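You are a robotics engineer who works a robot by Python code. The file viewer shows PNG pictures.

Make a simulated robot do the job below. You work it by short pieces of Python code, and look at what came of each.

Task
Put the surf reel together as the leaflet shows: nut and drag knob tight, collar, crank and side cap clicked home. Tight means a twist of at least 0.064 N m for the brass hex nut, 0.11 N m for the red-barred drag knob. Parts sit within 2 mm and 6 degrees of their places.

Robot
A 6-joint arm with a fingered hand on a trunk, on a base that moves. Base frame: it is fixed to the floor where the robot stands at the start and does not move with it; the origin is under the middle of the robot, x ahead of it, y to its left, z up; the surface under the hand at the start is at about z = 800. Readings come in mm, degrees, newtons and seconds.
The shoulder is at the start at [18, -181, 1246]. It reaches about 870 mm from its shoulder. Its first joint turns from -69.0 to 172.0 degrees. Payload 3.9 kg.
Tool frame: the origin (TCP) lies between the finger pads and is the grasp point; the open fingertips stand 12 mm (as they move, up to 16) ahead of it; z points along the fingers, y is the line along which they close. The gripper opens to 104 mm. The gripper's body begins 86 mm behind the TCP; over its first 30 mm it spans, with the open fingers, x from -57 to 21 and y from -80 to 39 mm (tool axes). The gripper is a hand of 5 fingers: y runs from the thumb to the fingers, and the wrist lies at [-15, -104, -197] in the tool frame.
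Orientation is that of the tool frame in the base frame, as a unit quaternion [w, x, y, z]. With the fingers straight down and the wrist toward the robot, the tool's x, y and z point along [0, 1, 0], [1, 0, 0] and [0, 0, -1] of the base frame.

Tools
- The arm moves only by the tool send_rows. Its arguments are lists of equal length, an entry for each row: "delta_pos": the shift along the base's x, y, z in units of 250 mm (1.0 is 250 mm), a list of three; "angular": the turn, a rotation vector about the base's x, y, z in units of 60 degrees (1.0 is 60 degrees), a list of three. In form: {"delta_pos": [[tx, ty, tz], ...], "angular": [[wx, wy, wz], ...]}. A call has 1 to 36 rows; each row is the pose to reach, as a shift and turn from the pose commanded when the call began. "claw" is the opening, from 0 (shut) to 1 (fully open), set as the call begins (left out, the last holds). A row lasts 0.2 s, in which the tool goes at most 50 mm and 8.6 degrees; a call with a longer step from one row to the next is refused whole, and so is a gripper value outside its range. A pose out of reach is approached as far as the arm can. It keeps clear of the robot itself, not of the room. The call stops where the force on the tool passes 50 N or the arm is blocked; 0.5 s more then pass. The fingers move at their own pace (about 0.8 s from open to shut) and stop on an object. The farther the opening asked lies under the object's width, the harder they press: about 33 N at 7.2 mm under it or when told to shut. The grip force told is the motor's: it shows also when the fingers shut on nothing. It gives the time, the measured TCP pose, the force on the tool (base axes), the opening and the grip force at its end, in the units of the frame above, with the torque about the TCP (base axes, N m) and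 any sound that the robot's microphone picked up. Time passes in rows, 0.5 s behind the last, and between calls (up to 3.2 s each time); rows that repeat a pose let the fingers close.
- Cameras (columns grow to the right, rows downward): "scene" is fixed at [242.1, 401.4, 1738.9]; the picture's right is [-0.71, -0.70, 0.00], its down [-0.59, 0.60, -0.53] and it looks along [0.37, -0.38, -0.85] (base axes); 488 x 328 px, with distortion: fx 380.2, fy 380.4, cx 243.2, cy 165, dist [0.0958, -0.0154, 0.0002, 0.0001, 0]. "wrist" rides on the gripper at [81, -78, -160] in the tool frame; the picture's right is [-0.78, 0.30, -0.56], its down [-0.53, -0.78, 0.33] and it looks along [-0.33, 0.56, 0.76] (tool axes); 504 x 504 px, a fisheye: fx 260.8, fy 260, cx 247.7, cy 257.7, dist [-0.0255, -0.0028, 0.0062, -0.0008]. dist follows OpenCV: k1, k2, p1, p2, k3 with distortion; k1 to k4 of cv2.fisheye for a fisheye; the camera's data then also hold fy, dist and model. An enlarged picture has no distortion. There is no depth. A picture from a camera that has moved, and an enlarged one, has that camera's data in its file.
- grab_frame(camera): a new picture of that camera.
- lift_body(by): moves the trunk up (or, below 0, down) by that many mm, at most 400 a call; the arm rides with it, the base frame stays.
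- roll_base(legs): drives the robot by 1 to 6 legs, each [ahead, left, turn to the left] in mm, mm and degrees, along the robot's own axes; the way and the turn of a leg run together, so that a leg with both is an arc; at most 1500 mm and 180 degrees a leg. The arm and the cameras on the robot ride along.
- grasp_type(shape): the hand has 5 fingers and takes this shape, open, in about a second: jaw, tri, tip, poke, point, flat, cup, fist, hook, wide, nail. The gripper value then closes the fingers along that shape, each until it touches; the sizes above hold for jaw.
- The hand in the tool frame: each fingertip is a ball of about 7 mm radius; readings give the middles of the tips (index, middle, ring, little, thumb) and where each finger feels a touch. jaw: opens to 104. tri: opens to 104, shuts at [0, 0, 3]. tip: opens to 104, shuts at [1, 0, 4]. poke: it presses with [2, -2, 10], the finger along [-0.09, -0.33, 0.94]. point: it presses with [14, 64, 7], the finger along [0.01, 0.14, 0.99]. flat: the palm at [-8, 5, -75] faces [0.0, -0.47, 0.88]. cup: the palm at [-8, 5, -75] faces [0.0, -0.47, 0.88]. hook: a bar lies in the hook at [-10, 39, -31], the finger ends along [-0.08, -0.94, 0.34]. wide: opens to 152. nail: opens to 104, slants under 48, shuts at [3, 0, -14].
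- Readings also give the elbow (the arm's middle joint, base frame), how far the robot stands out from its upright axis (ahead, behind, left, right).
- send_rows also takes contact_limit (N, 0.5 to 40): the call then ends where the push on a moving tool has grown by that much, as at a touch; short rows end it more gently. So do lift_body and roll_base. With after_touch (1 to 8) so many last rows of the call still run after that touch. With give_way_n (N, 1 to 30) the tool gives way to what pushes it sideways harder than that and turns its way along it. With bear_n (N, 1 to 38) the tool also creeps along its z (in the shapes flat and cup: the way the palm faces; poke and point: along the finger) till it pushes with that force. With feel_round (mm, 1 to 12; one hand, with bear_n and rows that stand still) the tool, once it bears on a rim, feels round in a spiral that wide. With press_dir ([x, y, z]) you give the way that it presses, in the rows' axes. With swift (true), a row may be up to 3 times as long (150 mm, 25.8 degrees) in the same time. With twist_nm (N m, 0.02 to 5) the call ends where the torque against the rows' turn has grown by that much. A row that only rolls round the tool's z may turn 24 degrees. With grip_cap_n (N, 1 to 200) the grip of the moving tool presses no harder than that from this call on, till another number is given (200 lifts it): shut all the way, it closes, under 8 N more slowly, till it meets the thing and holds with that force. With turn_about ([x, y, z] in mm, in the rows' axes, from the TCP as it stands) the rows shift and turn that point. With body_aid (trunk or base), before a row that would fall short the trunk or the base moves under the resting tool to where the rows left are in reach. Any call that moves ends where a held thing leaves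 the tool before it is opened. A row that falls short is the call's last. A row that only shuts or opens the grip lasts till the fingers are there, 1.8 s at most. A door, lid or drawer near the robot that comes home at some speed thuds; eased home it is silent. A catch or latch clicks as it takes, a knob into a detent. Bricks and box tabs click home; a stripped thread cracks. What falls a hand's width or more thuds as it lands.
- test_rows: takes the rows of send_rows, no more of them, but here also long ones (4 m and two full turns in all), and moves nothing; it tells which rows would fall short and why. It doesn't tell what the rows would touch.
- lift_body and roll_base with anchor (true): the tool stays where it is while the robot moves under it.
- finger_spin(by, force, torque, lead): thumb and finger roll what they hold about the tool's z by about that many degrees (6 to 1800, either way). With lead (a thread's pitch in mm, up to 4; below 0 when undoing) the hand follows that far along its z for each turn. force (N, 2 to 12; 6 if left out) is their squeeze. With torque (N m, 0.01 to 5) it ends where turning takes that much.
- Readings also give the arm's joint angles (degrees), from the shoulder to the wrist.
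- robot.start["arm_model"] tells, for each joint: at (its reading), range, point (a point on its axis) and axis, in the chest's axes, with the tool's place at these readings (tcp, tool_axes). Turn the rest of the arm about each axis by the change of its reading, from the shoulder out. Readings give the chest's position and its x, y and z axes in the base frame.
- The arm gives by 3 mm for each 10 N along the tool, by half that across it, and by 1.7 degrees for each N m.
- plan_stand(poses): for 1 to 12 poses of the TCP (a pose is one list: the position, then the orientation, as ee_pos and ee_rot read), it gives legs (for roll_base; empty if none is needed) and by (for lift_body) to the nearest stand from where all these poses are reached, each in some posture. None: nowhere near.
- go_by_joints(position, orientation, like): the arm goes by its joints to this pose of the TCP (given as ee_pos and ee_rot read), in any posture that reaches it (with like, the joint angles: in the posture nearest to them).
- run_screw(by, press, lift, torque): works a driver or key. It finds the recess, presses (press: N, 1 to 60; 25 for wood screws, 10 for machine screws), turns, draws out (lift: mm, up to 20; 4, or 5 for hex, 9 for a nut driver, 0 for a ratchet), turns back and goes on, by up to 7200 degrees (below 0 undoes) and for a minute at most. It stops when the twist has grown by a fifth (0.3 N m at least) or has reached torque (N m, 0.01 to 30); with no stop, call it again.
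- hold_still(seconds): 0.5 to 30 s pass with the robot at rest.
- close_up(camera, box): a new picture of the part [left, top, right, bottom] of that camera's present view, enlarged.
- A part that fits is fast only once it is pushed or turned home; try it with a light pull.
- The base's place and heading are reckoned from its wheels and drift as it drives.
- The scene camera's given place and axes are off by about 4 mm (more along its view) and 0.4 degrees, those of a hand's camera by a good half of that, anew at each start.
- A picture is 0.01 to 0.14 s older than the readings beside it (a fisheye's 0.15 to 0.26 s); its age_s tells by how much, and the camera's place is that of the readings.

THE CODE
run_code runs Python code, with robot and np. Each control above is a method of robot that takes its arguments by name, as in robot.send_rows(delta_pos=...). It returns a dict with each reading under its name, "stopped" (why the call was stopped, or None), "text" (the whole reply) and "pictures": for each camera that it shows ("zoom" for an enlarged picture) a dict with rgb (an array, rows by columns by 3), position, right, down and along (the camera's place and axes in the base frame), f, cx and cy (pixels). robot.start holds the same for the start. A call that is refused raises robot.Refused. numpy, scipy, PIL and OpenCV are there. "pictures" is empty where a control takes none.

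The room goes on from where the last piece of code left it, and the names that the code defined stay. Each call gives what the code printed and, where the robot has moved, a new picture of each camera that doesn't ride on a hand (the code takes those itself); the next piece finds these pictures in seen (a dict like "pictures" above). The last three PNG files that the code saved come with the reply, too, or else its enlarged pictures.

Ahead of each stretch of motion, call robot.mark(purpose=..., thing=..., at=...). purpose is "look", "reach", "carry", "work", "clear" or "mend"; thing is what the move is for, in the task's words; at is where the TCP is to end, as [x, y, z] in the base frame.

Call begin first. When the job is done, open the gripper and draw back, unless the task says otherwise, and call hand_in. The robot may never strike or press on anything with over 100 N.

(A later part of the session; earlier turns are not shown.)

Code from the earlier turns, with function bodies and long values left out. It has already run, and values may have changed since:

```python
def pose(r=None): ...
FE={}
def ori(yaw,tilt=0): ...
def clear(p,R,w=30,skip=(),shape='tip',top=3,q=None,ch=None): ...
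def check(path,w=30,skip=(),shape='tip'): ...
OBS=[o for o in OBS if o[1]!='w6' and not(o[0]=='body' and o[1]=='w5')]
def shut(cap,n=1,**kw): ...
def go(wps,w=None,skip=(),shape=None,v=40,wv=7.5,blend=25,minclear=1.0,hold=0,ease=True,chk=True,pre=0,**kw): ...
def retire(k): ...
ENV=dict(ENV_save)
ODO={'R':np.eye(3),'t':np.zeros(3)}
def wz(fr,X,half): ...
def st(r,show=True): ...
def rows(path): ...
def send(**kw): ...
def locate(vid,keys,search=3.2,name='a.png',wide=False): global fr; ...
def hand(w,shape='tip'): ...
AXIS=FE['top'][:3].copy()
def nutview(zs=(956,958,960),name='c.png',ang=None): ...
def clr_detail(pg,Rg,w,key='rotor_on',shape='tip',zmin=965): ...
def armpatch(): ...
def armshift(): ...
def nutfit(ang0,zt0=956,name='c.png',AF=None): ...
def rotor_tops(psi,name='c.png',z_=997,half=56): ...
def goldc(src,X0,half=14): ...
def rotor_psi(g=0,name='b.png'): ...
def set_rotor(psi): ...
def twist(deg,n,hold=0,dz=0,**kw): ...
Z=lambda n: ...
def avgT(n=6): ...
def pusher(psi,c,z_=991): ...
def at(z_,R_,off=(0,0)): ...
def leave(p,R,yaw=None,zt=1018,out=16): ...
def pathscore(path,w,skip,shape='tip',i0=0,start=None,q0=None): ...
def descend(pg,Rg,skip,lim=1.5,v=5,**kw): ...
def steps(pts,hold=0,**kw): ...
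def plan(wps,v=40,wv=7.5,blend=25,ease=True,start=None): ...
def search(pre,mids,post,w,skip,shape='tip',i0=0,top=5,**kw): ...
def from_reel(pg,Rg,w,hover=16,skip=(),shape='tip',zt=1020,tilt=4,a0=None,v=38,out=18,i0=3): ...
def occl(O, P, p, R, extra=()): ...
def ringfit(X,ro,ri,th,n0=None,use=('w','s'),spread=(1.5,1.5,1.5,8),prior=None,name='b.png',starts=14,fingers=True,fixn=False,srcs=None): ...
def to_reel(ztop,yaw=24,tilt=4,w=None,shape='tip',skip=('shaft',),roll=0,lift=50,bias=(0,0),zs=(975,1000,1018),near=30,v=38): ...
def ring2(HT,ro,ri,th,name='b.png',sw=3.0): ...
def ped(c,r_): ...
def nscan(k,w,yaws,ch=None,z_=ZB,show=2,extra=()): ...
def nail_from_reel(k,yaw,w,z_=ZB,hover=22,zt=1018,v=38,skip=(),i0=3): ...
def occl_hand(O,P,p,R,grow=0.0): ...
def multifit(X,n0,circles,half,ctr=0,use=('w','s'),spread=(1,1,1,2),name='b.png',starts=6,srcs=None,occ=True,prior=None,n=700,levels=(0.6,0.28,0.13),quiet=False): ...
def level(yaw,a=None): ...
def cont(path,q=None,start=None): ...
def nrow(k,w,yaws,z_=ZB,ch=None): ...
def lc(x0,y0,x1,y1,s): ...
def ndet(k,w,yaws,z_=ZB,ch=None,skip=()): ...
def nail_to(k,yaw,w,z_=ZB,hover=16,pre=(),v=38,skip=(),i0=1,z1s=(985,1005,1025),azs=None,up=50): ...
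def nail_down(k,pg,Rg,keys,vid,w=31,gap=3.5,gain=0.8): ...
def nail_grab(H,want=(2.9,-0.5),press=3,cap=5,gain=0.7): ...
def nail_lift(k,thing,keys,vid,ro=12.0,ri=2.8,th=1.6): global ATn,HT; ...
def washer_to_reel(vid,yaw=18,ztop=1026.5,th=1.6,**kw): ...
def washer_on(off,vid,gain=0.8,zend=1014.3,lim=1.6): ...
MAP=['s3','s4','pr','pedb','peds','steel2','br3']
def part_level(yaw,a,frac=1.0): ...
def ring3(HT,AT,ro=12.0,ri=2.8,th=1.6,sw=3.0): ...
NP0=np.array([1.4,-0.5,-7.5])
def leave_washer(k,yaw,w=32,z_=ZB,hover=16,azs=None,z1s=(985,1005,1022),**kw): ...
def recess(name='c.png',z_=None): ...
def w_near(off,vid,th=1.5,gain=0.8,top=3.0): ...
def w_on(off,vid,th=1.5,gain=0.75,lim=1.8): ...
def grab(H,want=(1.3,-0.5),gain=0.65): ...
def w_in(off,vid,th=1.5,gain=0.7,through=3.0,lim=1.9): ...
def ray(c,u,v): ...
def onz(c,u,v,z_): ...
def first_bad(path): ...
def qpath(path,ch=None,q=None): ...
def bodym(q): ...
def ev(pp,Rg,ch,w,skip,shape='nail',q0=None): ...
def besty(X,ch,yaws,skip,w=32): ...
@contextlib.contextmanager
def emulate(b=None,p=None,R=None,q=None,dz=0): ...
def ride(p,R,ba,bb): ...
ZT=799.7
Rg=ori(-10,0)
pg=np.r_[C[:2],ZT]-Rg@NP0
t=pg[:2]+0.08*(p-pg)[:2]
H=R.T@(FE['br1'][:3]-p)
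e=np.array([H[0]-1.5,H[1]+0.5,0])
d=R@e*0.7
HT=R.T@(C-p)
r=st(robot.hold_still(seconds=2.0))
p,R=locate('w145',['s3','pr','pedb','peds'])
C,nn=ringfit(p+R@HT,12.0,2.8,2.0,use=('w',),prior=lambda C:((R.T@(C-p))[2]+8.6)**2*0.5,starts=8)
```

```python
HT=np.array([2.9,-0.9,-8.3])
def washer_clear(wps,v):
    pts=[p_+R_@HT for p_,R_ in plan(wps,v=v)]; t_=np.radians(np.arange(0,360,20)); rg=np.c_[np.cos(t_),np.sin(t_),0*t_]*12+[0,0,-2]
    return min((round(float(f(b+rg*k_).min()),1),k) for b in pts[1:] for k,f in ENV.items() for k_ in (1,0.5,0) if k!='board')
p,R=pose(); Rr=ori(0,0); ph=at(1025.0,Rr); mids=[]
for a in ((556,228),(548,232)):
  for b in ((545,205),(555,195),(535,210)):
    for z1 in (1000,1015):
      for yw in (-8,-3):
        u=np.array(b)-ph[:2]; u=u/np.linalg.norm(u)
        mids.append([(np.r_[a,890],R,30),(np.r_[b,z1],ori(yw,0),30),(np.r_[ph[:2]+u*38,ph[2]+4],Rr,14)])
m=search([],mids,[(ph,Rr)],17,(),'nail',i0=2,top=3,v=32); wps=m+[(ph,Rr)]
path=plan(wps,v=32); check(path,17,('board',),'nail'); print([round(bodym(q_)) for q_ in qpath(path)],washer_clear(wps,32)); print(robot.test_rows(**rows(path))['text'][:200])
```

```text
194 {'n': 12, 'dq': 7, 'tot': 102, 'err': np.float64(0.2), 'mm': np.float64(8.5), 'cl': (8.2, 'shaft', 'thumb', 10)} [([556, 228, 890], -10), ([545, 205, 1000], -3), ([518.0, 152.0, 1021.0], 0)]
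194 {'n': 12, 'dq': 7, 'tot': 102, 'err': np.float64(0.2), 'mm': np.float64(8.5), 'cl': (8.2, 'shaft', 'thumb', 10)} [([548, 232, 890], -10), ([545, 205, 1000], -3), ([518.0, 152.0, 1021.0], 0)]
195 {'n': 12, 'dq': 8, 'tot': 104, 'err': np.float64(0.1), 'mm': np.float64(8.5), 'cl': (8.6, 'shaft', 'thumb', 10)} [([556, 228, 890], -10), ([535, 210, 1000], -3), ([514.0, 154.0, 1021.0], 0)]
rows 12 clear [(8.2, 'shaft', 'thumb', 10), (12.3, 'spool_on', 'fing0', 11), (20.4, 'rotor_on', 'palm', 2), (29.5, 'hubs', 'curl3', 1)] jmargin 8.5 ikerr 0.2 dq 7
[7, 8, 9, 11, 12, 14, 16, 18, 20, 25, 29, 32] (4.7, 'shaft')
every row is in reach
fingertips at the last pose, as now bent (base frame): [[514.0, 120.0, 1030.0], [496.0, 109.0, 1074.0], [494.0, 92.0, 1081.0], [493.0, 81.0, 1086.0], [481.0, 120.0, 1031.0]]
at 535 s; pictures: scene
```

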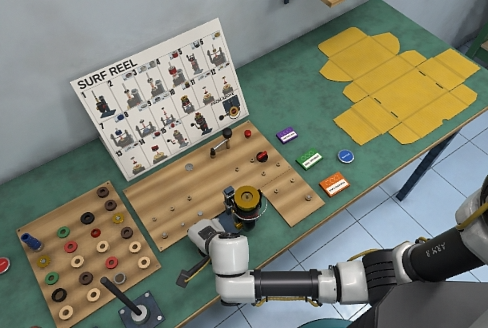

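```python
robot.mark(purpose='carry',thing='brown washer',at=np.r_[AXIS[:2],1008].round().tolist())
r=go(wps,hold=6,shape='nail',v=32); assert not r['stopped']
p,R=locate('w146',MAP,search=4); H,off,AT=ring3(HT,[0,0,-1.],th=2.0); print(H,off,AT)
```

```text
rows 18 clear [(5.0, 'board', 'fing0', 0), (7.9, 'shaft', 'thumb', 10), (12.3, 'spool_on', 'fing0', 11), (20.4, 'rotor_on', 'palm', 2)] jmargin 8.5 ikerr 0.2 dq 7
t 539.2 p [ 499.2  120.5 1019. ] z [0.004, -0.001, -1.0] yaw -0.5 F [-0.4, 0.0, 0.1] T [0.0, 0.04, 0.01] w 16.0 gf 5.1  
   > mean force: [0.13, 0.13, -0.04]
   > touch: [[-0.7, 9.6, -7.0], -, -, -, [0.0, -11.9, -7.1]]
   > joints allow a turn about the tool's z of: [30.0, -10.0]
   > stops so far: 1
   err [-0.77  1.74  2.3 ] [-0.08 -0.24 -0.49]
s3(-0.4,4.4 r2.89 q0.8) s4(-1.6,-2.9 r2.44 q0.1 REJ) pr(-0.4,4.5 r8.23 q0.9) pedb(-0.1,4.4 r4.96 q0.7) peds(-0.3,4.1 r5.64 q0.8)
read [ 499.2  120.5 1019. ] cam [ 498.9   122.27 1019.31] cmd [ 499.13  119.36 1019.58] TRUE [ 499.63  118.67 1018.71] +- [0.46 0.51 0.58] rot mrad [-2.12 -0.12 -0.91] maxres 0.24
ring [ 497.91  121.69 1027.01] OFF [-1.16  0.03  7.56] tilt base [-1.1  1. ] in hand [ 2.98 -1.7  -8.32] tilt tool [ 0.9 -0.7] score 88.4
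ring [ 498.49  122.34 1027.  ] OFF [-0.58  0.68  7.55] tilt base [-1.2  1.1] in hand [ 3.64 -1.12 -8.31] tilt tool [ 1.  -0.8] score 73.0
MEAN OFF [-0.87  0.36  7.55]
[ 2.98 -1.7  -8.32] [-0.87  0.36  7.55] [ 0.02 -0.01 -1.  ]
at 539 s; pictures: scene, a.png, b.png
```

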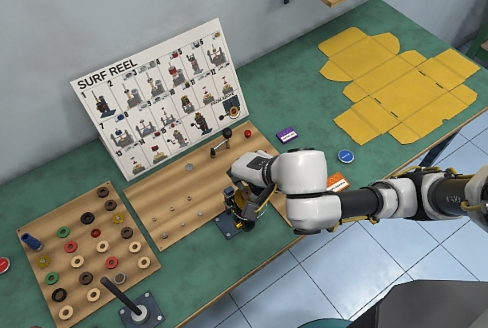

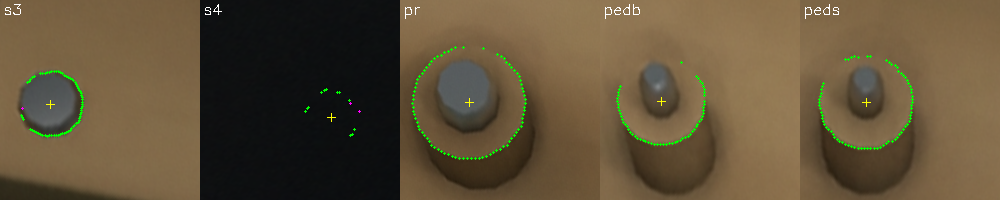

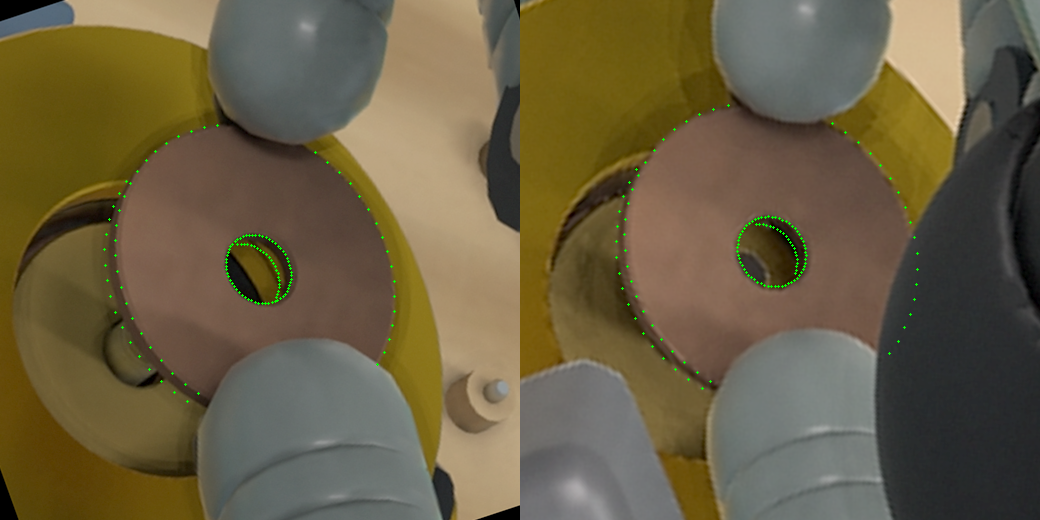

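```python
ODO['t']=np.array([0.,1.0,0.]); MAP=['s3','pr','pedb','peds']; HT=H
H,off,AT=w_near(off,'w147',th=2.0,gain=0.4,top=4.2); print(H,off,AT)
```

```text
t 540.8 p [ 499.7  117.2 1014.4] z [0.004, -0.001, -1.0] yaw -0.5 F [-0.2, 0.8, 0.7] T [0.0, 0.03, 0.02] w 16.0 gf 5.0  
   > mean force: [-0.19, -0.15, 0.07]
   > touch: [[0.1, 10.2, -6.1], -, -, -, [0.3, -11.8, -6.8]]
   > joints allow a turn about the tool's z of: [30.0, -10.0]
   > stops so far: 1
s3(-0.8,-2.2 r2.89 q1.0) pr(-0.9,-2.1 r8.22 q0.8) pedb(-0.9,-2.3 r4.91 q0.7) peds(-1.0,-2.4 r5.62 q0.8)
read [ 499.7  117.2 1014.4] cam [ 499.02  115.97 1014.33] cmd [ 499.48  119.22 1016.23] TRUE [ 499.86  117.84 1014.33] +- [0.46 0.42 0.56] rot mrad [ 0.76 -0.39  1.1 ] maxres 0.14
ring [ 498.2   120.77 1022.55] OFF [-0.87 -0.88  3.09] tilt base [-1.2  1.1] in hand [ 2.92 -1.64 -8.22] tilt tool [ 1.1 -1. ] score 83.8
ring [ 498.23  121.02 1022.56] OFF [-0.83 -0.64  3.1 ] tilt base [-1.3  1. ] in hand [ 3.17 -1.61 -8.23] tilt tool [ 1. -1.] score 68.3
MEAN OFF [-0.85 -0.76  3.1 ]
[ 2.92 -1.64 -8.22] [-0.85 -0.76  3.1 ] [ 0.02 -0.02 -1.  ]
at 541 s; pictures: scene, a.png, b.png
```

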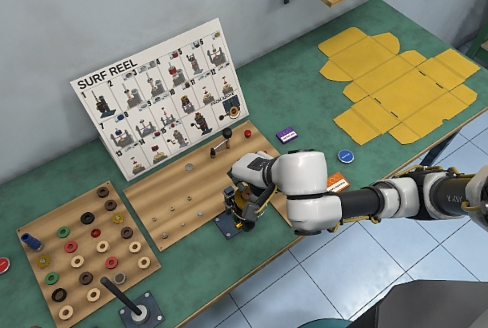

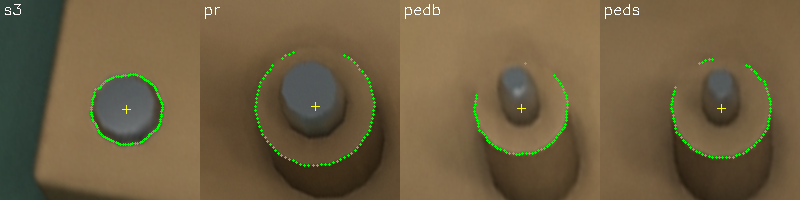

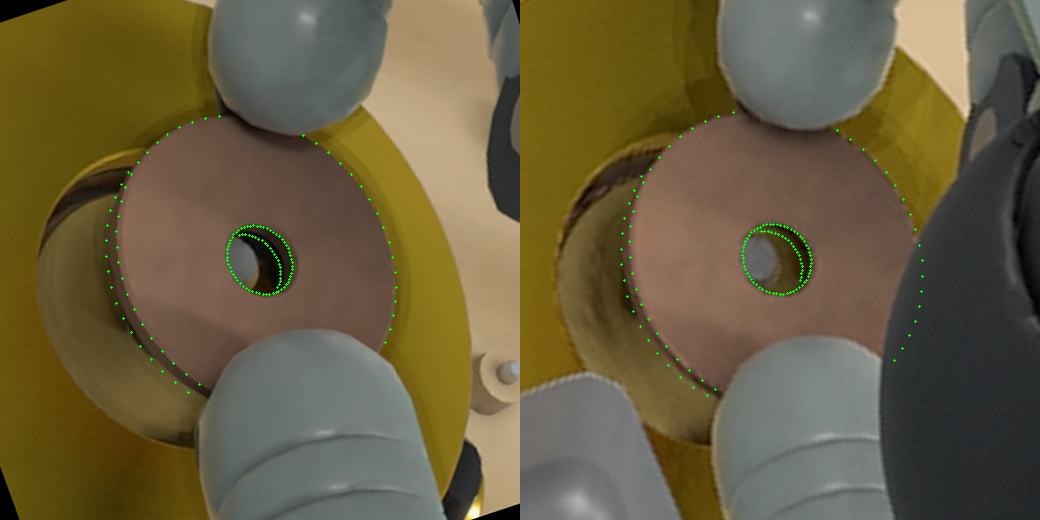

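```python
HT=H
H,off,AT=w_in(off,'w148',th=1.8,gain=0.8,through=3.4,lim=2.2); print(H,off,AT)
```

```text
t 543.2 p [ 500.   118.3 1007.4] z [0.004, -0.001, -1.0] yaw -0.5 F [0.6, -1.1, 0.0] T [-0.01, 0.02, -0.01] w 16.0 gf 5.3  
   > touch: [[-0.3, 10.3, -6.8], -, -, -, [1.0, -12.4, -7.5]]
   > joints allow a turn about the tool's z of: [30.0, -10.0]
   > stops so far: 1
s3(0.2,0.8 r2.89 q1.0) pr(-0.0,0.9 r8.21 q0.8) pedb(0.1,0.8 r4.93 q0.7) peds(-0.1,0.7 r5.62 q0.8)
read [ 500.   118.3 1007.4] cam [ 500.01  119.94 1006.89] cmd [ 500.16  119.83 1009.73] TRUE [ 499.96  119.07 1007.09] +- [0.45 0.39 0.55] rot mrad [-0.27  0.02  0.57] maxres 0.15
ring [ 498.17  122.11 1015.47] OFF [-0.9   0.45 -3.99] tilt base [-1.1  0.9] in hand [ 3.03 -1.76 -8.39] tilt tool [ 0.9 -0.7] score 68.2
ring [ 498.7   122.25 1015.46] OFF [-0.37  0.6  -3.99] tilt base [-0.9  0.8] in hand [ 3.18 -1.23 -8.38] tilt tool [ 0.8 -0.5] score 61.1
MEAN OFF [-0.64  0.52 -3.99]
[ 3.03 -1.76 -8.39] [-0.64  0.52 -3.99] [ 0.02 -0.01 -1.  ]
at 543 s; pictures: scene, a.png, b.png
```

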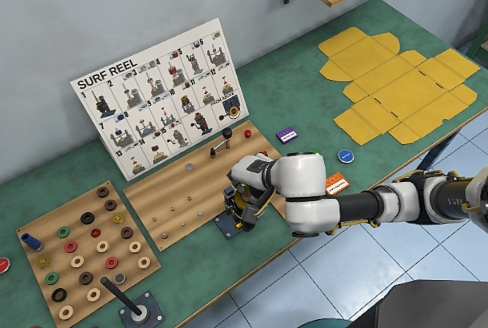

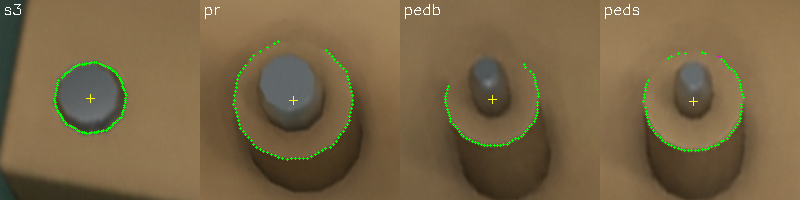

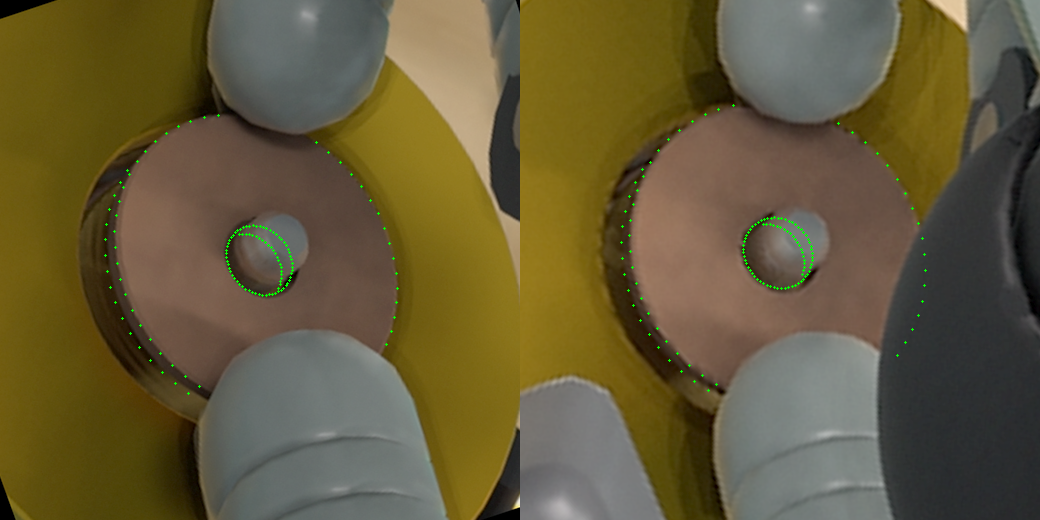

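```python
wps,pg,Rg=leave_washer('steel1',25,w=32,azs=(-6,15,35)); print(pg); path=plan(wps,v=38); print([round(bodym(q_)) for q_ in qpath(path)]); print(np.round(qpath(path)))
print(clear(pg,Rg,32,('board','steel1'),'nail'), robot.test_rows(**rows(path+[(pg+[0,0,-4],Rg)]))['text'][:100])
```

```text
232 {'n': 14, 'dq': 13, 'tot': 150, 'err': np.float64(0.2), 'mm': np.float64(8.8), 'cl': (14.1, 'shaft', 'thumb', 2)} [([582.0, 176.0, 1022.0], 12)]
232 {'n': 15, 'dq': 11, 'tot': 150, 'err': np.float64(0.2), 'mm': np.float64(8.8), 'cl': (12.3, 'shaft', 'thumb', 2)} [([606.0, 194.0, 1022.0], 25)]
rows 14 clear [(8.4, 'spool_on', 'thumb', 0), (10.6, 'shaft', 'thumb', 1), (15.2, 'board', 'fing0', 13), (26.3, 'leaflet', 'curl3', 13)] jmargin 8.8 ikerr 0.2 dq 13
every row is in reach
fingertips at the last pose, as now bent (base frame): [[770.0, 99.0, 829.0], [758.0, 82.0, 873.0], [764.0, 66.0, 880.0], [768.0, 55.0, 885.0], [740.0, 84.0, 830.0]]
[757.34  91.45 800.3 ]
[29, 30, 30, 32, 37, 40, 42, 45, 47, 46, 45, 43, 42, 41]
[[ -11.   30.  135.   -1. -100.   56.]
 [  -8.   30.  133.    1.  -99.   53.]
 [  -2.   30.  128.    3.  -97.   48.]
 [   3.   29.  121.    7.  -93.   42.]
 [   5.   32.  114.   11.  -86.   39.]
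 [   4.   35.  107.   15.  -78.   37.]
 [   5.   37.   99.   18.  -71.   33.]
 [   7.   37.   91.   21.  -65.   27.]
 [  11.   37.   81.   25.  -59.   20.]
 [  16.   36.   69.   29.  -53.   10.]
 [  22.   35.   57.   32.  -48.    1.]
 [  26.   33.   49.   33.  -43.   -4.]
 [  28.   32.   44.   33.  -41.   -7.]
 [  29.   32.   41.   34.  -39.   -9.]]
[(17.8, 'leaflet', 'curl3'), (18.1, 'spool_on', 'forearm'), (26.0, 'rotor_on', 'forearm')] every row is in reach
fingertips at the last pose, as now bent (base frame): [[770.0, 99.0, 809.0],
at 543 s; pictures: scene
```

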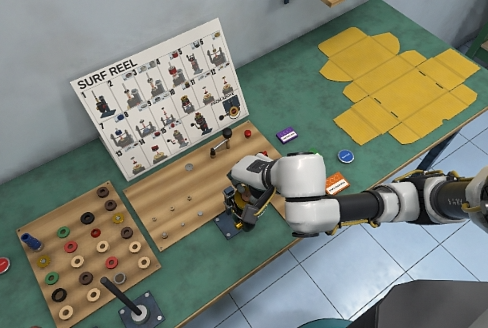

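```python
robot.mark(purpose='reach',thing='steel washer',at=pg.round().tolist())
r=go(wps,w=32,pre=2,hold=4,shape='nail',skip=('steel1',),v=38,grip_cap_n=20)
recess()
p,R=locate('w149',['steel1','peds','pedb','pr','s2','s3'],search=5); print(p-pg, R.T@(FE['steel1'][:3]-p))
```

```text
rows 20 clear [(2.8, 'spool_on', 'thumb', 0), (10.6, 'shaft', 'thumb', 3), (15.2, 'board', 'fing0', 15), (26.3, 'leaflet', 'curl3', 15)] jmargin 8.8 ikerr 0.2 dq 13
t 548.7 p [759.1  91.4 815.6] z [-0.006, 0.002, -1.0] yaw 24.9 F [0.5, -0.2, -0.1] T [0.02, 0.03, -0.02] w 32.0 gf 0.0  
   > mean force: [-0.02, 0.0, 0.11]
   > joints allow a turn about the tool's z of: [60.0, -10.0]
   > stops so far: 1
   err [ 1.76 -0.05 -0.7 ] [ 0.09  0.35 -0.09]
steel1(1.6,-2.9 r12.19 q0.8) peds(0.9,-0.9 r5.70 q1.0) pedb(1.3,0.1 r4.99 q0.8) s2(3.8,0.3 r2.48 q0.8)
read [759.1  91.4 815.6] cam [759.54  91.24 817.44] cmd [757.55  92.21 818.94] TRUE [759.27  93.46 815.  ] +- [0.13 0.11 0.23] rot mrad [-2.67  1.77  1.42] maxres 0.23
[ 1.93  2.01 14.7 ] [ 0.39 -3.05  5.84]
at 549 s; pictures: scene, c.png, a.png
```

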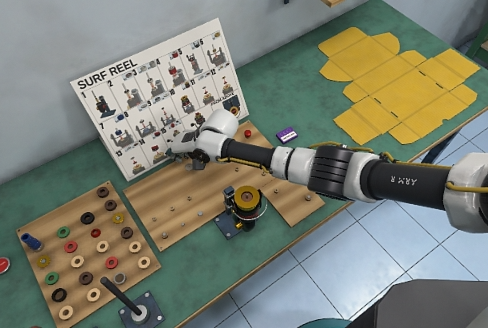

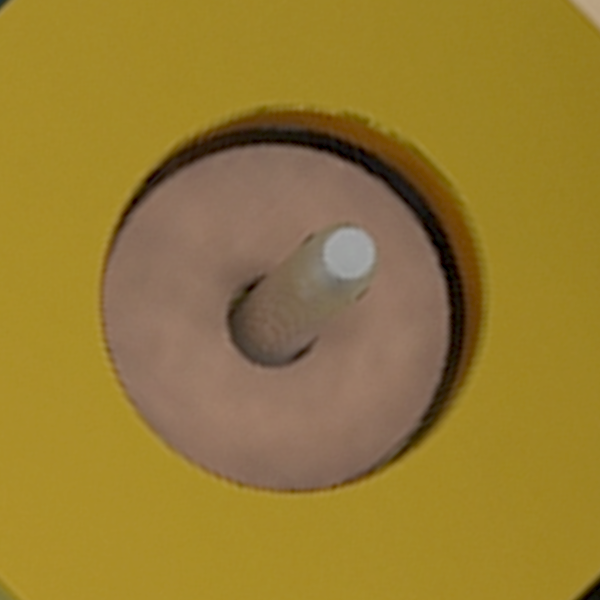

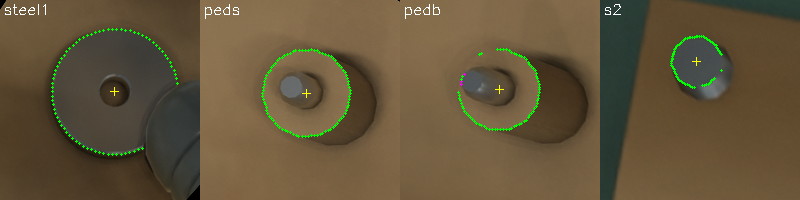

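```python
H=nail_down('steel1',pg,Rg,['steel1','peds','pedb','s2'],'w150',w=32,gap=3.0,gain=0.6)
```

```text
rows 5 clear [(18.1, 'spool_on', 'forearm', 1), (18.9, 'leaflet', 'curl3', 1), (25.6, 'rotor_on', 'forearm', 1), (34.4, 'crank', 'curl3', 1)] jmargin 32.4 ikerr 0.2 dq 12
t 550.0 p [757.6  90.4 804.8] z [0.004, -0.0, -1.0] yaw 25.1 F [0.9, 0.4, -0.4] T [-0.01, 0.01, -0.01] w 32.0 gf 0.1  
   > mean force: [0.06, 0.32, 0.07]
   > joints allow a turn about the tool's z of: [60.0, -10.0]
   > stops so far: 1
   err [-0.51 -1.86  1.5 ] [-0.03 -0.25  0.07]
steel1(-1.9,-0.9 r12.03 q0.9) peds(-1.8,-0.5 r5.62 q1.0) pedb(-1.6,-0.2 r4.93 q0.8) s2(-0.8,-0.1 r2.44 q0.8)
read [757.6  90.4 804.8] cam [756.77  91.11 804.74] cmd [756.39  91.01 807.24] TRUE [758.75  91.89 804.41] +- [0.13 0.11 0.21] rot mrad [-1.94  1.34  1.24] maxres 0.15
off [1.41 0.43 4.11] in hand [ 1.59 -1.95 -4.78] [1.7, 23.8, -13.1] [1.9, -24.0, -15.2]
at 550 s; pictures: scene, a.png
```

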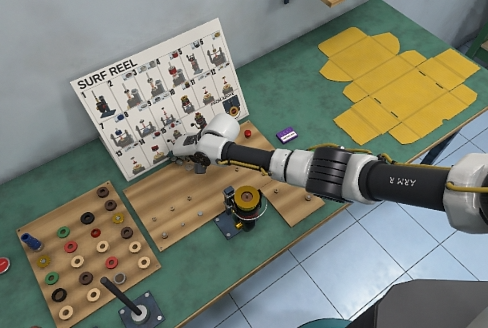

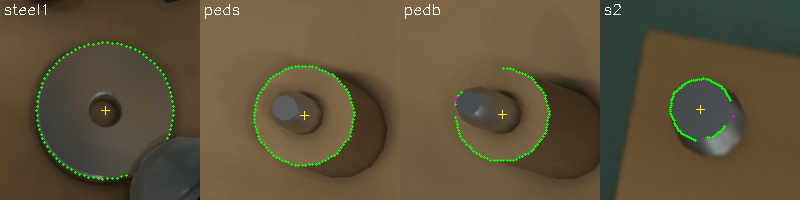

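```python
p,R=pose(); e=np.array([H[0]-1.3,H[1]+0.5,0]); d=R@e*0.65; d[2]=0
r=steps([d*0.6+[0,0,-0.5],d+[0,0,-1],d+[0,0,-1],d+[0,0,-1]],bear_n=4,press_dir=[0,0,-1])
assert any(r['touch'])
r=shut(5,n=5,bear_n=4,press_dir=[0,0,-1]); assert r['gripper_width']>12
r=nail_lift('steel1','steel washer',['peds','pedb','s2'],'w151',th=1.4); print(HT,ATn,r['touch'])
```

```text
t 551.2 p [758.9  90.  800.8] z [0.009, 0.004, -1.0] yaw 24.9 F [0.5, -0.4, 4.2] T [0.04, -0.01, -0.03] w 32.7 gf 0.2  
   > mean force: [0.56, -0.51, 3.48]
   > touch: [[5.9, 19.2, -7.7], -, -, -, [0.9, -25.4, -6.9]]
   > joints allow a turn about the tool's z of: [50.0, 0.0]
   > stops so far: 1
t 552.7 p [758.7  90.1 800.8] z [0.004, -0.0, -1.0] yaw 25.0 F [0.8, 0.6, 3.7] T [0.0, -0.02, -0.01] w 18.5 gf 5.0  
   > mean force: [0.13, -0.57, 4.21]
   > touch: [[3.5, 11.7, -7.9], -, -, -, [4.2, -12.6, -7.3]]
   > joints allow a turn about the tool's z of: [50.0, 0.0]
   > stops so far: 1
tips [3.4, 15.4, -13.6] [2.9, -17.8, -15.3]
t 554.1 p [756.1  90.4 819.1] z [0.002, -0.001, -1.0] yaw 25.0 F [0.2, 0.0, 0.2] T [0.01, 0.01, -0.03] w 17.2 gf 3.8  
   > mean force: [-0.02, -0.19, -0.13]
   > touch: [[0.6, 12.1, -6.9], -, -, -, [4.7, -12.5, -7.2]]
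   > joints allow a turn about the tool's z of: [60.0, -10.0]
   > stops so far: 1
peds(-0.5,-0.3 r5.62 q1.0) pedb(-0.3,0.0 r4.94 q0.9) s2(0.7,0.3 r2.45 q0.8)
read [756.1  90.4 819.1] cam [755.67  90.85 820.  ] cmd [758.7  90.1 820.8] TRUE [756.24  91.51 819.09] +- [0.18 0.2  0.38] rot mrad [-0.53  1.54 -0.18] maxres 0.12
[2.3, 16.2, -12.4] [2.3, -17.8, -15.0]
ring [754.58  93.15 827.6 ] OFF [ 255.51  -28.5  -191.86] tilt base [1.8 0.7] in hand [ 2.18 -0.79 -8.52] tilt tool [-0.2  2.1] score 72.5
[ 2.18 -0.79 -8.52] [-0.    0.04 -1.  ] [[0.6, 12.1, -6.9], None, None, None, [4.7, -12.5, -7.2]]
at 554 s; pictures: scene, a.png, b.png
```

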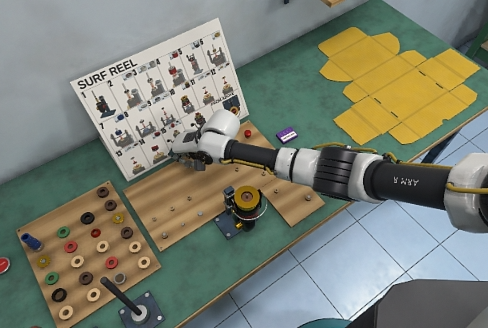

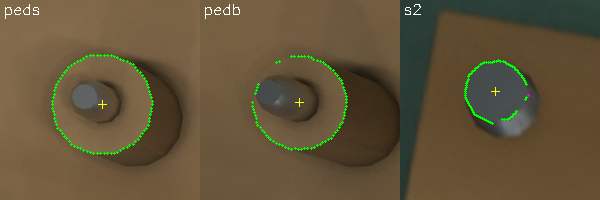

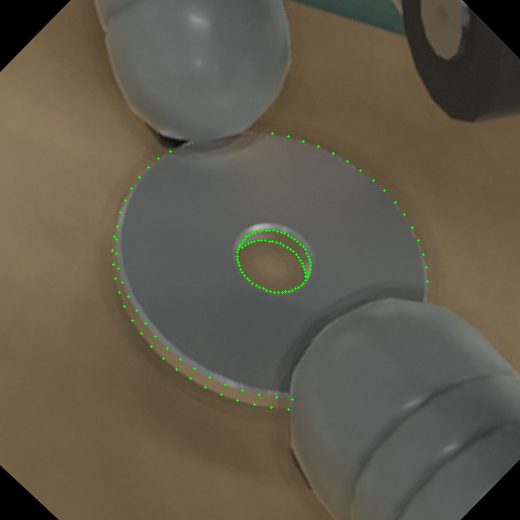

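```python
for i in range(2):
    r=st(robot.hold_still(seconds=1.0)); print(r['fingertips'][0],r['fingertips'][4])
p,R=locate('w152',['peds','pedb','s2'])
C,nn=ringfit(p+R@HT,12.0,2.8,1.4,use=('w',),prior=lambda C:((R.T@(C-p))[2]+8.4)**2*1.0,starts=8); print(R.T@(C-p)-HT)
```

```text
t 555.1 p [756.2  90.5 819.2] z [0.002, -0.001, -1.0] yaw 25.0 F [-0.5, 0.7, -0.5] T [0.01, 0.0, 0.01] w 17.3 gf 2.5  
   > mean force: [0.16, -0.03, -0.1]
   > touch: [[2.1, 12.0, -6.5], -, -, -, [4.0, -11.6, -7.0]]
   > stops so far: 1
[2.3, 16.2, -12.4] [2.3, -17.8, -15.0]
t 556.1 p [756.2  90.5 819.2] z [0.002, -0.001, -1.0] yaw 25.0 F [0.0, -0.1, 0.1] T [0.0, -0.01, 0.02] w 17.6 gf 3.4  
   > mean force: [0.05, -0.16, 0.08]
   > touch: [[1.8, 10.2, -6.9], -, -, -, [3.4, -12.6, -8.0]]
   > stops so far: 1
[2.3, 16.2, -12.4] [2.3, -17.8, -15.0]
peds(-0.8,0.2 r5.65 q1.0) pedb(-0.6,0.7 r4.94 q0.8) s2(0.8,1.0 r2.46 q0.9)
read [756.2  90.5 819.2] cam [755.73  91.02 820.12] cmd [758.7  90.1 820.8] TRUE [756.59  91.39 818.82] +- [0.18 0.21 0.39] rot mrad [-0.87  1.56 -0.61] maxres 0.13
ring [754.81  93.06 827.45] OFF [ 255.75  -28.6  -192.  ] tilt base [1.5 0.5] in hand [ 2.25 -0.88 -8.64] tilt tool [-0.2  1.8] score 74.6
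[ 0.07 -0.09 -0.12]
at 556 s; pictures: scene, a.png, b.png
```

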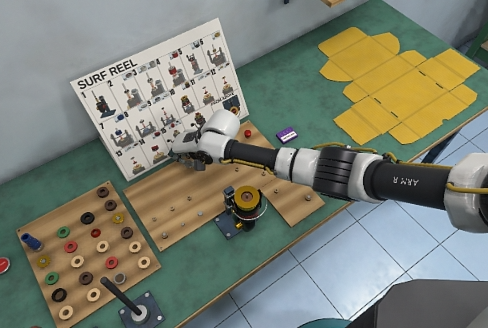

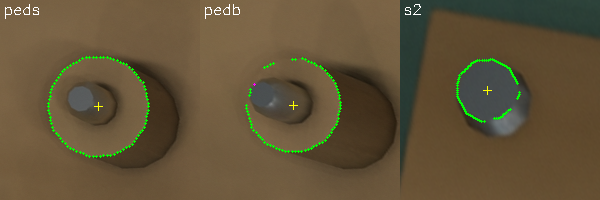

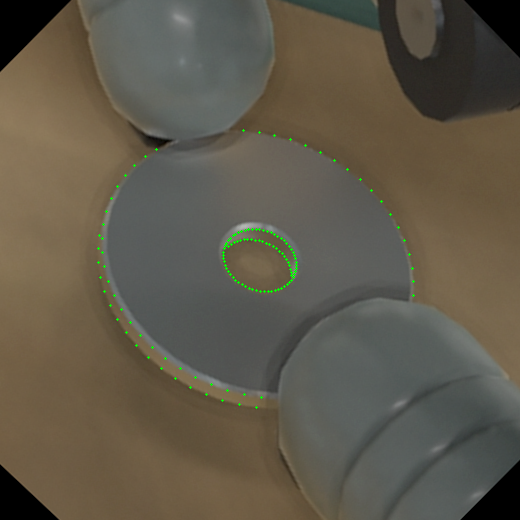

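```python
robot.mark(purpose='mend',thing='steel washer',at=[756,91,800])
r=steps([[0,0,-8],[0,0,-14],[0,0,-17],[0,0,-18.5]],hold=1)
r=send(**Z(3),claw=29/104,grip_cap_n=20)
p,R=locate('w153',['peds','pedb','s2'])
C,nn=ringfit(np.r_[(p+R@HT)[:2],809.2],12.0,2.8,1.4,use=('w',),fixn=True,prior=lambda C:(C[2]-809.2)**2*10,starts=8); H=R.T@(C-p)
```

```text
t 557.8 p [756.3  90.4 801. ] z [0.004, -0.0, -1.0] yaw 25.0 F [0.2, 0.0, 2.4] T [-0.02, -0.03, 0.0] w 18.2 gf 3.0  
   > touch: [[2.5, 10.8, -7.1], -, -, -, [2.8, -12.8, -7.9]]
   > joints allow a turn about the tool's z of: [60.0, -10.0]
   > stops so far: 1
t 559.1 p [757.4  91.7 801.4] z [0.004, -0.0, -1.0] yaw 25.0 F [-0.7, 0.2, 3.3] T [0.0, 0.0, 0.02] w 30.3 gf 0.0  
   > mean force: [-0.24, 0.32, 2.99]
   > touch: [[6.1, 16.8, -7.1], -, -, -, [1.0, -24.4, -6.5]]
   > joints allow a turn about the tool's z of: [60.0, -10.0]
   > stops so far: 1
peds(-0.4,0.0 r5.64 q1.0) pedb(-0.2,0.4 r4.94 q0.8) s2(1.5,1.0 r2.44 q0.8)
read [757.4  91.7 801.4] cam [756.19  91.38 801.43] cmd [758.7  90.1 802.3] TRUE [756.76  92.   800.17] +- [0.18 0.22 0.38] rot mrad [-1.03  2.55  0.05] maxres 0.18
ring [755.29  93.13 809.15] OFF [ 256.22  -28.53 -210.3 ] tilt base [-0.1 -0.1] in hand [ 1.62 -0.83 -8.99] tilt tool [-0.2  0.1] score 113.3
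at 559 s; pictures: scene, a.png, b.png
```

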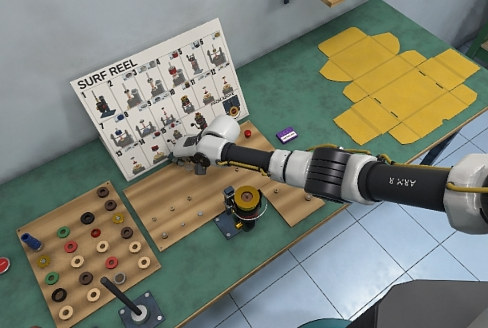

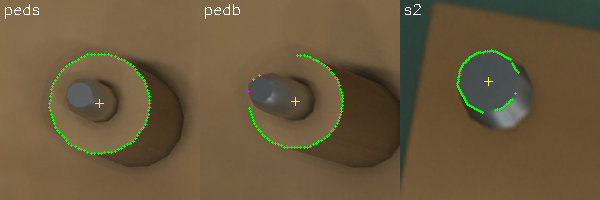

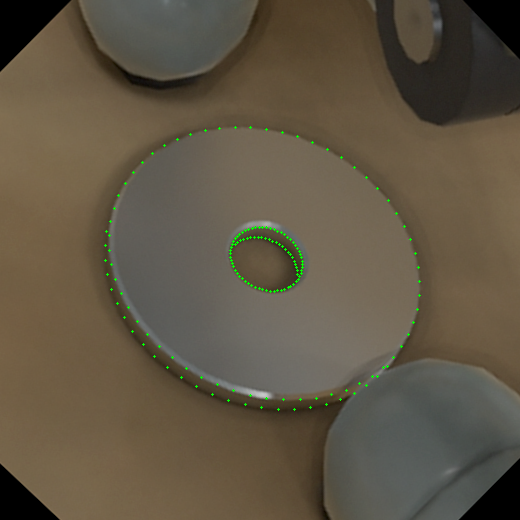

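```python
r=shut(5,n=5,bear_n=3,press_dir=[0,0,-1]); assert r['gripper_width']>12
r=steps([[0,0,3],[0,0,10]],hold=4); print(r['fingertips'][0],r['fingertips'][4])
p,R=locate('w154',['peds','pedb','s2'])
C,nn=ringfit(p+R@HT,12.0,2.8,1.4,use=('w',),prior=lambda C:((R.T@(C-p))[2]+8.4)**2*1.0,starts=8); HT=R.T@(C-p)
```

```text
t 560.6 p [755.6  90.8 801. ] z [0.002, -0.001, -1.0] yaw 25.0 F [0.2, -0.3, 2.7] T [0.07, 0.02, -0.02] w 17.6 gf 4.6  
   > mean force: [0.56, -0.22, 2.67]
   > touch: [[3.0, 11.7, -6.5], -, -, -, [5.5, -12.9, -8.2]]
   > joints allow a turn about the tool's z of: [60.0, -10.0]
   > stops so far: 1
tips [2.2, 15.6, -14.0] [2.9, -18.1, -15.2]
t 562.8 p [755.8  90.6 812.1] z [0.004, -0.0, -1.0] yaw 25.0 F [0.4, 0.1, 0.4] T [0.0, 0.0, -0.01] w 17.6 gf 3.0  
   > mean force: [-0.13, 0.13, -0.15]
   > touch: [[1.8, 9.9, -6.6], -, -, -, [3.9, -14.2, -7.0]]
   > joints allow a turn about the tool's z of: [60.0, -10.0]
   > stops so far: 1
[3.2, 15.0, -12.5] [2.3, -18.9, -14.9]
peds(0.6,1.7 r5.67 q1.0) pedb(1.0,2.4 r4.96 q0.8) s2(2.8,2.4 r2.46 q0.8)
read [755.8  90.6 812.1] cam [755.8   92.2  812.83] cmd [755.6  90.8 811. ] TRUE [755.65  91.52 810.93] +- [0.18 0.21 0.4 ] rot mrad [-1.04  0.97  1.01] maxres 0.11
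ring [752.8   93.12 819.35] OFF [ 253.73  -28.54 -200.11] tilt base [0.9 0.3] in hand [ 2.63 -1.88 -8.42] tilt tool [-0.2  1.1] score 98.0
at 563 s; pictures: scene, a.png, b.png
```

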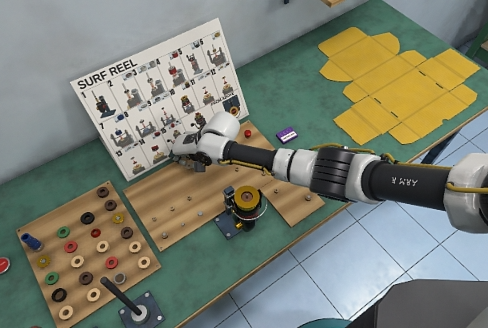

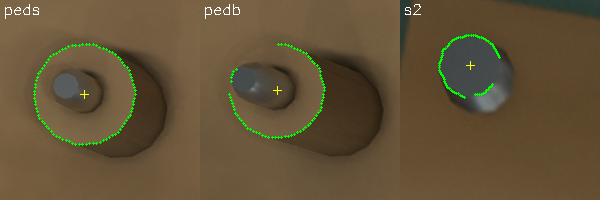

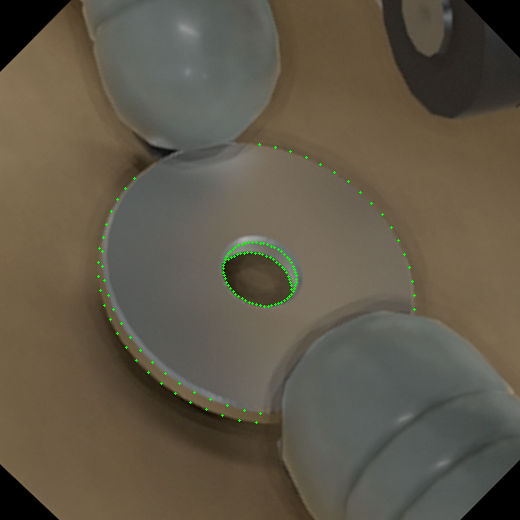

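```python
r=steps([[0,0,-3],[0,0,-6]],hold=4,claw=0.0,grip_cap_n=6); print(r['fingertips'][0],r['fingertips'][4]); print(r['text'][-700:])
```

```text
t 564.0 p [756.1  91.8 804.6] z [0.002, -0.001, -1.0] yaw 25.0 F [-0.2, -0.5, -0.3] T [0.02, -0.01, 0.0] w 17.6 gf 2.9  
   > mean force: [0.04, -0.14, -0.18]
   > touch: [[1.6, 8.7, -6.4], -, -, -, [4.0, -14.1, -6.7]]
   > joints allow a turn about the tool's z of: [60.0, -10.0]
   > stops so far: 1
[3.2, 15.0, -12.5] [2.3, -18.9, -14.9]
0.3]
mean force: [0.04, -0.14, -0.18]
torque: [0.02, -0.01, 0.0]
gripper_width: 17.6
grasp_force: 2.9
shape: nail
fingertips: [[3.2, 15.0, -12.5], [-8.7, -2.5, -54.0], [-24.8, -6.3, -61.1], [-37.2, -5.5, -67.5], [2.3, -18.9, -14.9]]
touch: [[1.6, 8.7, -6.4], -, -, -, [4.0, -14.1, -6.7]]
joint angles: [28.1, 31.6, 0.0, 41.0, 33.6, -37.8, -8.6]
elbow: [372.1, 9.0, 1114.0]
joints allow a turn about the tool's z of: [60.0, -10.0]
trunk travel left (down, up): [-452.0, 6.0]
robot x, y, heading: [4.4, 153.4, 43.6]
stands out: [561.0, 323.0, 294.0, 630.0]
chest position: [-13.5, 127.7, 1348.9]
chest axes: [[0.7237, 0.6901, -0.0012], [-0.6901, 0.7237, 0.0037], [0.0034, -0.0019, 1.0]]
stops so far: 1
at 564 s; pictures: scene
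```

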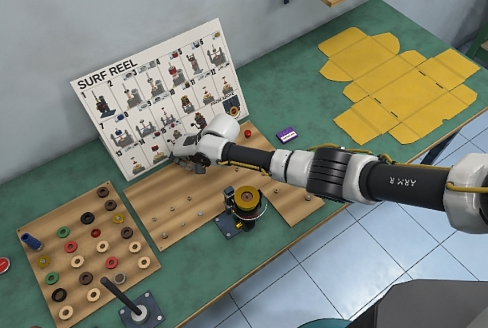

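```python
r=steps([[0,0,-2.5],[0,0,-4.2]],hold=1)
p,R=pose(); d=R@np.array([1.6,-0.8,0]); d[2]=0
r=send(**Z(2),claw=29/104,grip_cap_n=20)
r=steps([d*0.6,d,d],bear_n=3.5,press_dir=[0,0,-1])
p,R=locate('w155',['peds','pedb','s2'])
C,nn=ringfit(np.r_[C[:2],809.2],12.0,2.8,1.4,use=('w',),fixn=True,prior=lambda C:(C[2]-809.2)**2*10,starts=8); H=R.T@(C-p)
```

```text
t 565.5 p [756.3  89.1 800.7] z [0.004, -0.0, -1.0] yaw 25.0 F [1.0, 0.5, 2.9] T [0.0, 0.0, -0.01] w 17.9 gf 4.2  
   > touch: [[4.1, 11.0, -7.0], -, -, -, [4.3, -13.7, -8.0]]
   > joints allow a turn about the tool's z of: [60.0, -10.0]
   > stops so far: 1
t 566.6 p [756.3  90.7 801.1] z [0.002, -0.001, -1.0] yaw 25.0 F [1.2, 0.6, 2.6] T [0.01, 0.0, 0.02] w 30.5 gf 0.0  
   > mean force: [0.0, 0.23, 2.9]
   > touch: [[6.0, 16.2, -7.4], -, -, -, [1.8, -24.0, -7.0]]
   > joints allow a turn about the tool's z of: [60.0, -10.0]
   > stops so far: 1
t 567.8 p [755.2  90.6 802.6] z [0.005, -0.003, -1.0] yaw 24.9 F [1.4, -0.7, 3.8] T [0.03, -0.02, 0.01] w 29.7 gf 0.1  
   > touch: [[5.2, 17.3, -7.6], -, -, -, -]
   > joints allow a turn about the tool's z of: [60.0, -10.0]
   > stops so far: 1
peds(-1.0,0.4 r5.61 q1.0) pedb(-0.8,0.5 r4.93 q0.8) s2(-0.1,0.5 r2.42 q0.8)
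read [755.2  90.6 802.6] cam [754.66  90.65 801.22] cmd [755.2  90.6 802.6] TRUE [755.79  90.54 800.84] +- [0.19 0.21 0.37] rot mrad [-0.54  1.06  1.19] maxres 0.18
ring [753.57  92.13 809.27] OFF [ 254.5   -29.53 -210.18] tilt base [0.4 0.2] in hand [ 2.35 -1.32 -8.45] tilt tool [-0.2  0.7] score 113.5
at 568 s; pictures: scene, a.png, b.png
```

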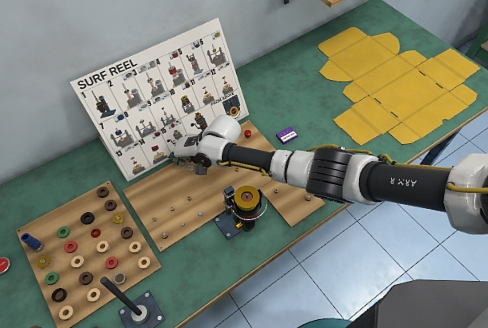

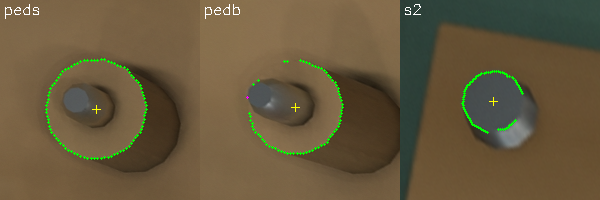

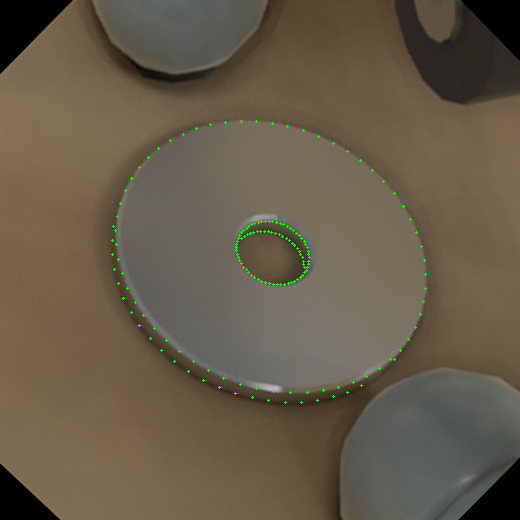

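```python
p,R=pose(); d=R@np.array([2.0,-0.6,0]); d[2]=0
r=steps([d*0.3+[0,0,2.0],d+[0,0,2.0]])
r=steps([[0,0,0]]*3,bear_n=3.5,press_dir=[0,0,-1])
p,R=locate('w156',['peds','pedb','s2'])
C,nn=ringfit(np.r_[C[:2],809.2],12.0,2.8,1.4,use=('w',),fixn=True,prior=lambda C:(C[2]-809.2)**2*10,starts=8,name=None); H=R.T@(C-p)
r=shut(7,n=5,bear_n=4,press_dir=[0,0,-1])
p,R=locate('w157',['peds','pedb','s2'])
C,nn=ringfit(np.r_[C[:2],809.2],12.0,2.8,1.4,use=('w',),prior=lambda C:(C[2]-809.2)**2*3,starts=8); H=R.T@(C-p)
```

```text
t 569.3 p [754.3  93.7 803.3] z [0.004, -0.0, -1.0] yaw 24.9 F [-0.3, 0.1, -0.2] T [-0.01, 0.01, 0.02] w 28.1 gf 0.0  
   > joints allow a turn about the tool's z of: [60.0, -10.0]
   > stops so far: 1
t 570.1 p [754.4  92.4 800.3] z [0.007, 0.003, -1.0] yaw 25.0 F [0.9, 0.7, 4.1] T [0.0, 0.03, -0.02] w 29.7 gf 0.1  
   > mean force: [0.04, 0.04, 1.11]
   > touch: [[5.1, 18.3, -7.8], -, -, -, [1.1, -23.8, -6.7]]
   > joints allow a turn about the tool's z of: [60.0, -10.0]
   > stops so far: 1
peds(0.1,-1.2 r5.61 q1.0) pedb(0.2,-1.1 r4.93 q0.8) s2(1.4,-0.4 r2.44 q0.8)
read [754.4  92.4 800.3] cam [755.51  93.57 801.16] cmd [754.4  92.4 800.3] TRUE [755.33  95.   800.52] +- [0.18 0.22 0.37] rot mrad [-0.56  2.89 -0.55] maxres 0.17
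ring [753.47  92.31 809.17] OFF [ 254.4   -29.35 -210.28] tilt base [0.3 0. ] in hand [-1.67 -2.78 -8.66] tilt tool [-0.2  0.5] score 102.0
t 571.6 p [754.6  92.4 800.3] z [0.007, 0.003, -1.0] yaw 25.0 F [0.5, -0.5, 5.5] T [0.02, 0.01, -0.03] w 18.3 gf 7.4  
   > mean force: [0.59, 0.0, 3.91]
   > touch: [[1.9, 12.7, -7.7], -, -, -, [0.7, -12.9, -8.2]]
   > joints allow a turn about the tool's z of: [50.0, -10.0]
   > stops so far: 1
tips [3.3, 16.3, -14.6] [3.1, -17.1, -15.2]
peds(0.4,-0.8 r5.64 q1.0) pedb(0.6,-0.5 r4.96 q0.7) s2(2.0,-0.0 r2.45 q0.8)
read [754.6  92.4 800.3] cam [755.7   93.44 801.1 ] cmd [754.6  92.4 800.3] TRUE [755.3   94.68 800.15] +- [0.18 0.21 0.37] rot mrad [-0.76  2.36 -0.23] maxres 0.15
ring [755.6   93.05 809.1 ] OFF [ 256.53  -28.6  -210.35] tilt base [-0.2  0. ] in hand [-1.61 -0.37 -8.96] tilt tool [-0.   0.1] score 91.1
at 572 s; pictures: scene, a.png, b.png
```

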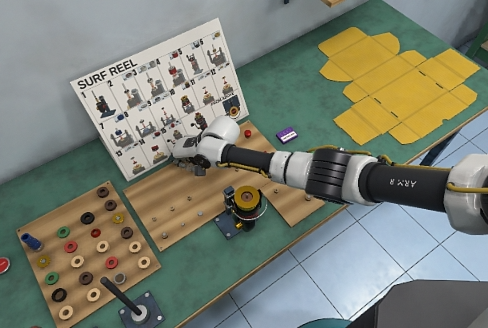

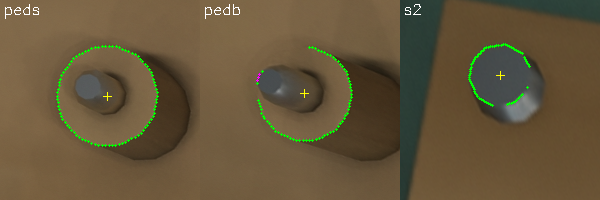

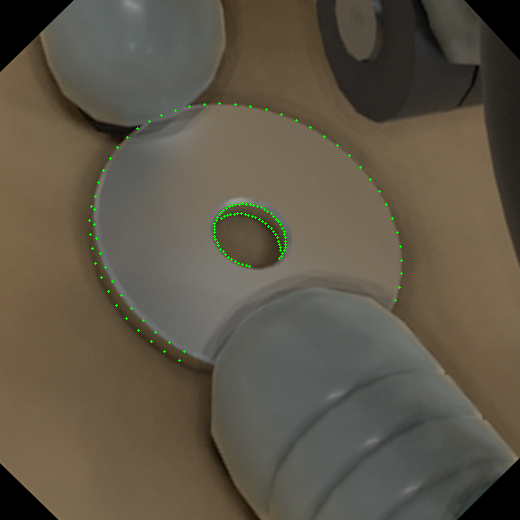

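```python
r=steps([[0,0,3],[0,0,8]],hold=4); print(r['fingertips'][0],r['fingertips'][4])
p,R=locate('w158',['peds','pedb','s2'])
C,nn=ringfit(p+R@np.array([-1.0,-0.4,-8.5]),12.0,2.8,1.4,use=('w',),prior=lambda C:((R.T@(C-p))[2]+8.4)**2*1.0,starts=10,spread=(2,2,1.5,10)); HT=R.T@(C-p); AT=R.T@nn
```

```text
t 572.9 p [754.4  93.4 806.5] z [0.002, -0.001, -1.0] yaw 25.1 F [0.6, -0.1, 0.4] T [-0.01, 0.0, -0.02] w 15.4 gf 6.6  
   > mean force: [-0.09, -0.1, 0.17]
   > touch: [[-1.7, 10.4, -7.4], -, -, -, [-0.3, -11.9, -7.5]]
   > joints allow a turn about the tool's z of: [60.0, -10.0]
   > stops so far: 1
[3.1, 15.3, -13.5] [3.2, -17.2, -13.9]
peds(-0.0,-0.6 r5.65 q1.0) pedb(0.3,-0.1 r4.95 q0.8) s2(1.8,0.1 r2.45 q0.8)
read [754.4  93.4 806.5] cam [754.61  92.91 806.76] cmd [754.6  92.4 808.3] TRUE [754.85  94.12 805.49] +- [0.18 0.21 0.39] rot mrad [-1.01  1.65  0.45] maxres 0.13
ring [754.46  92.44 813.7 ] OFF [ 255.39  -29.22 -205.75] tilt base [0.9 0.1] in hand [-1.38 -1.04 -8.21] tilt tool [-0.4  1.1] score 112.2
at 573 s; pictures: scene, a.png, b.png
```

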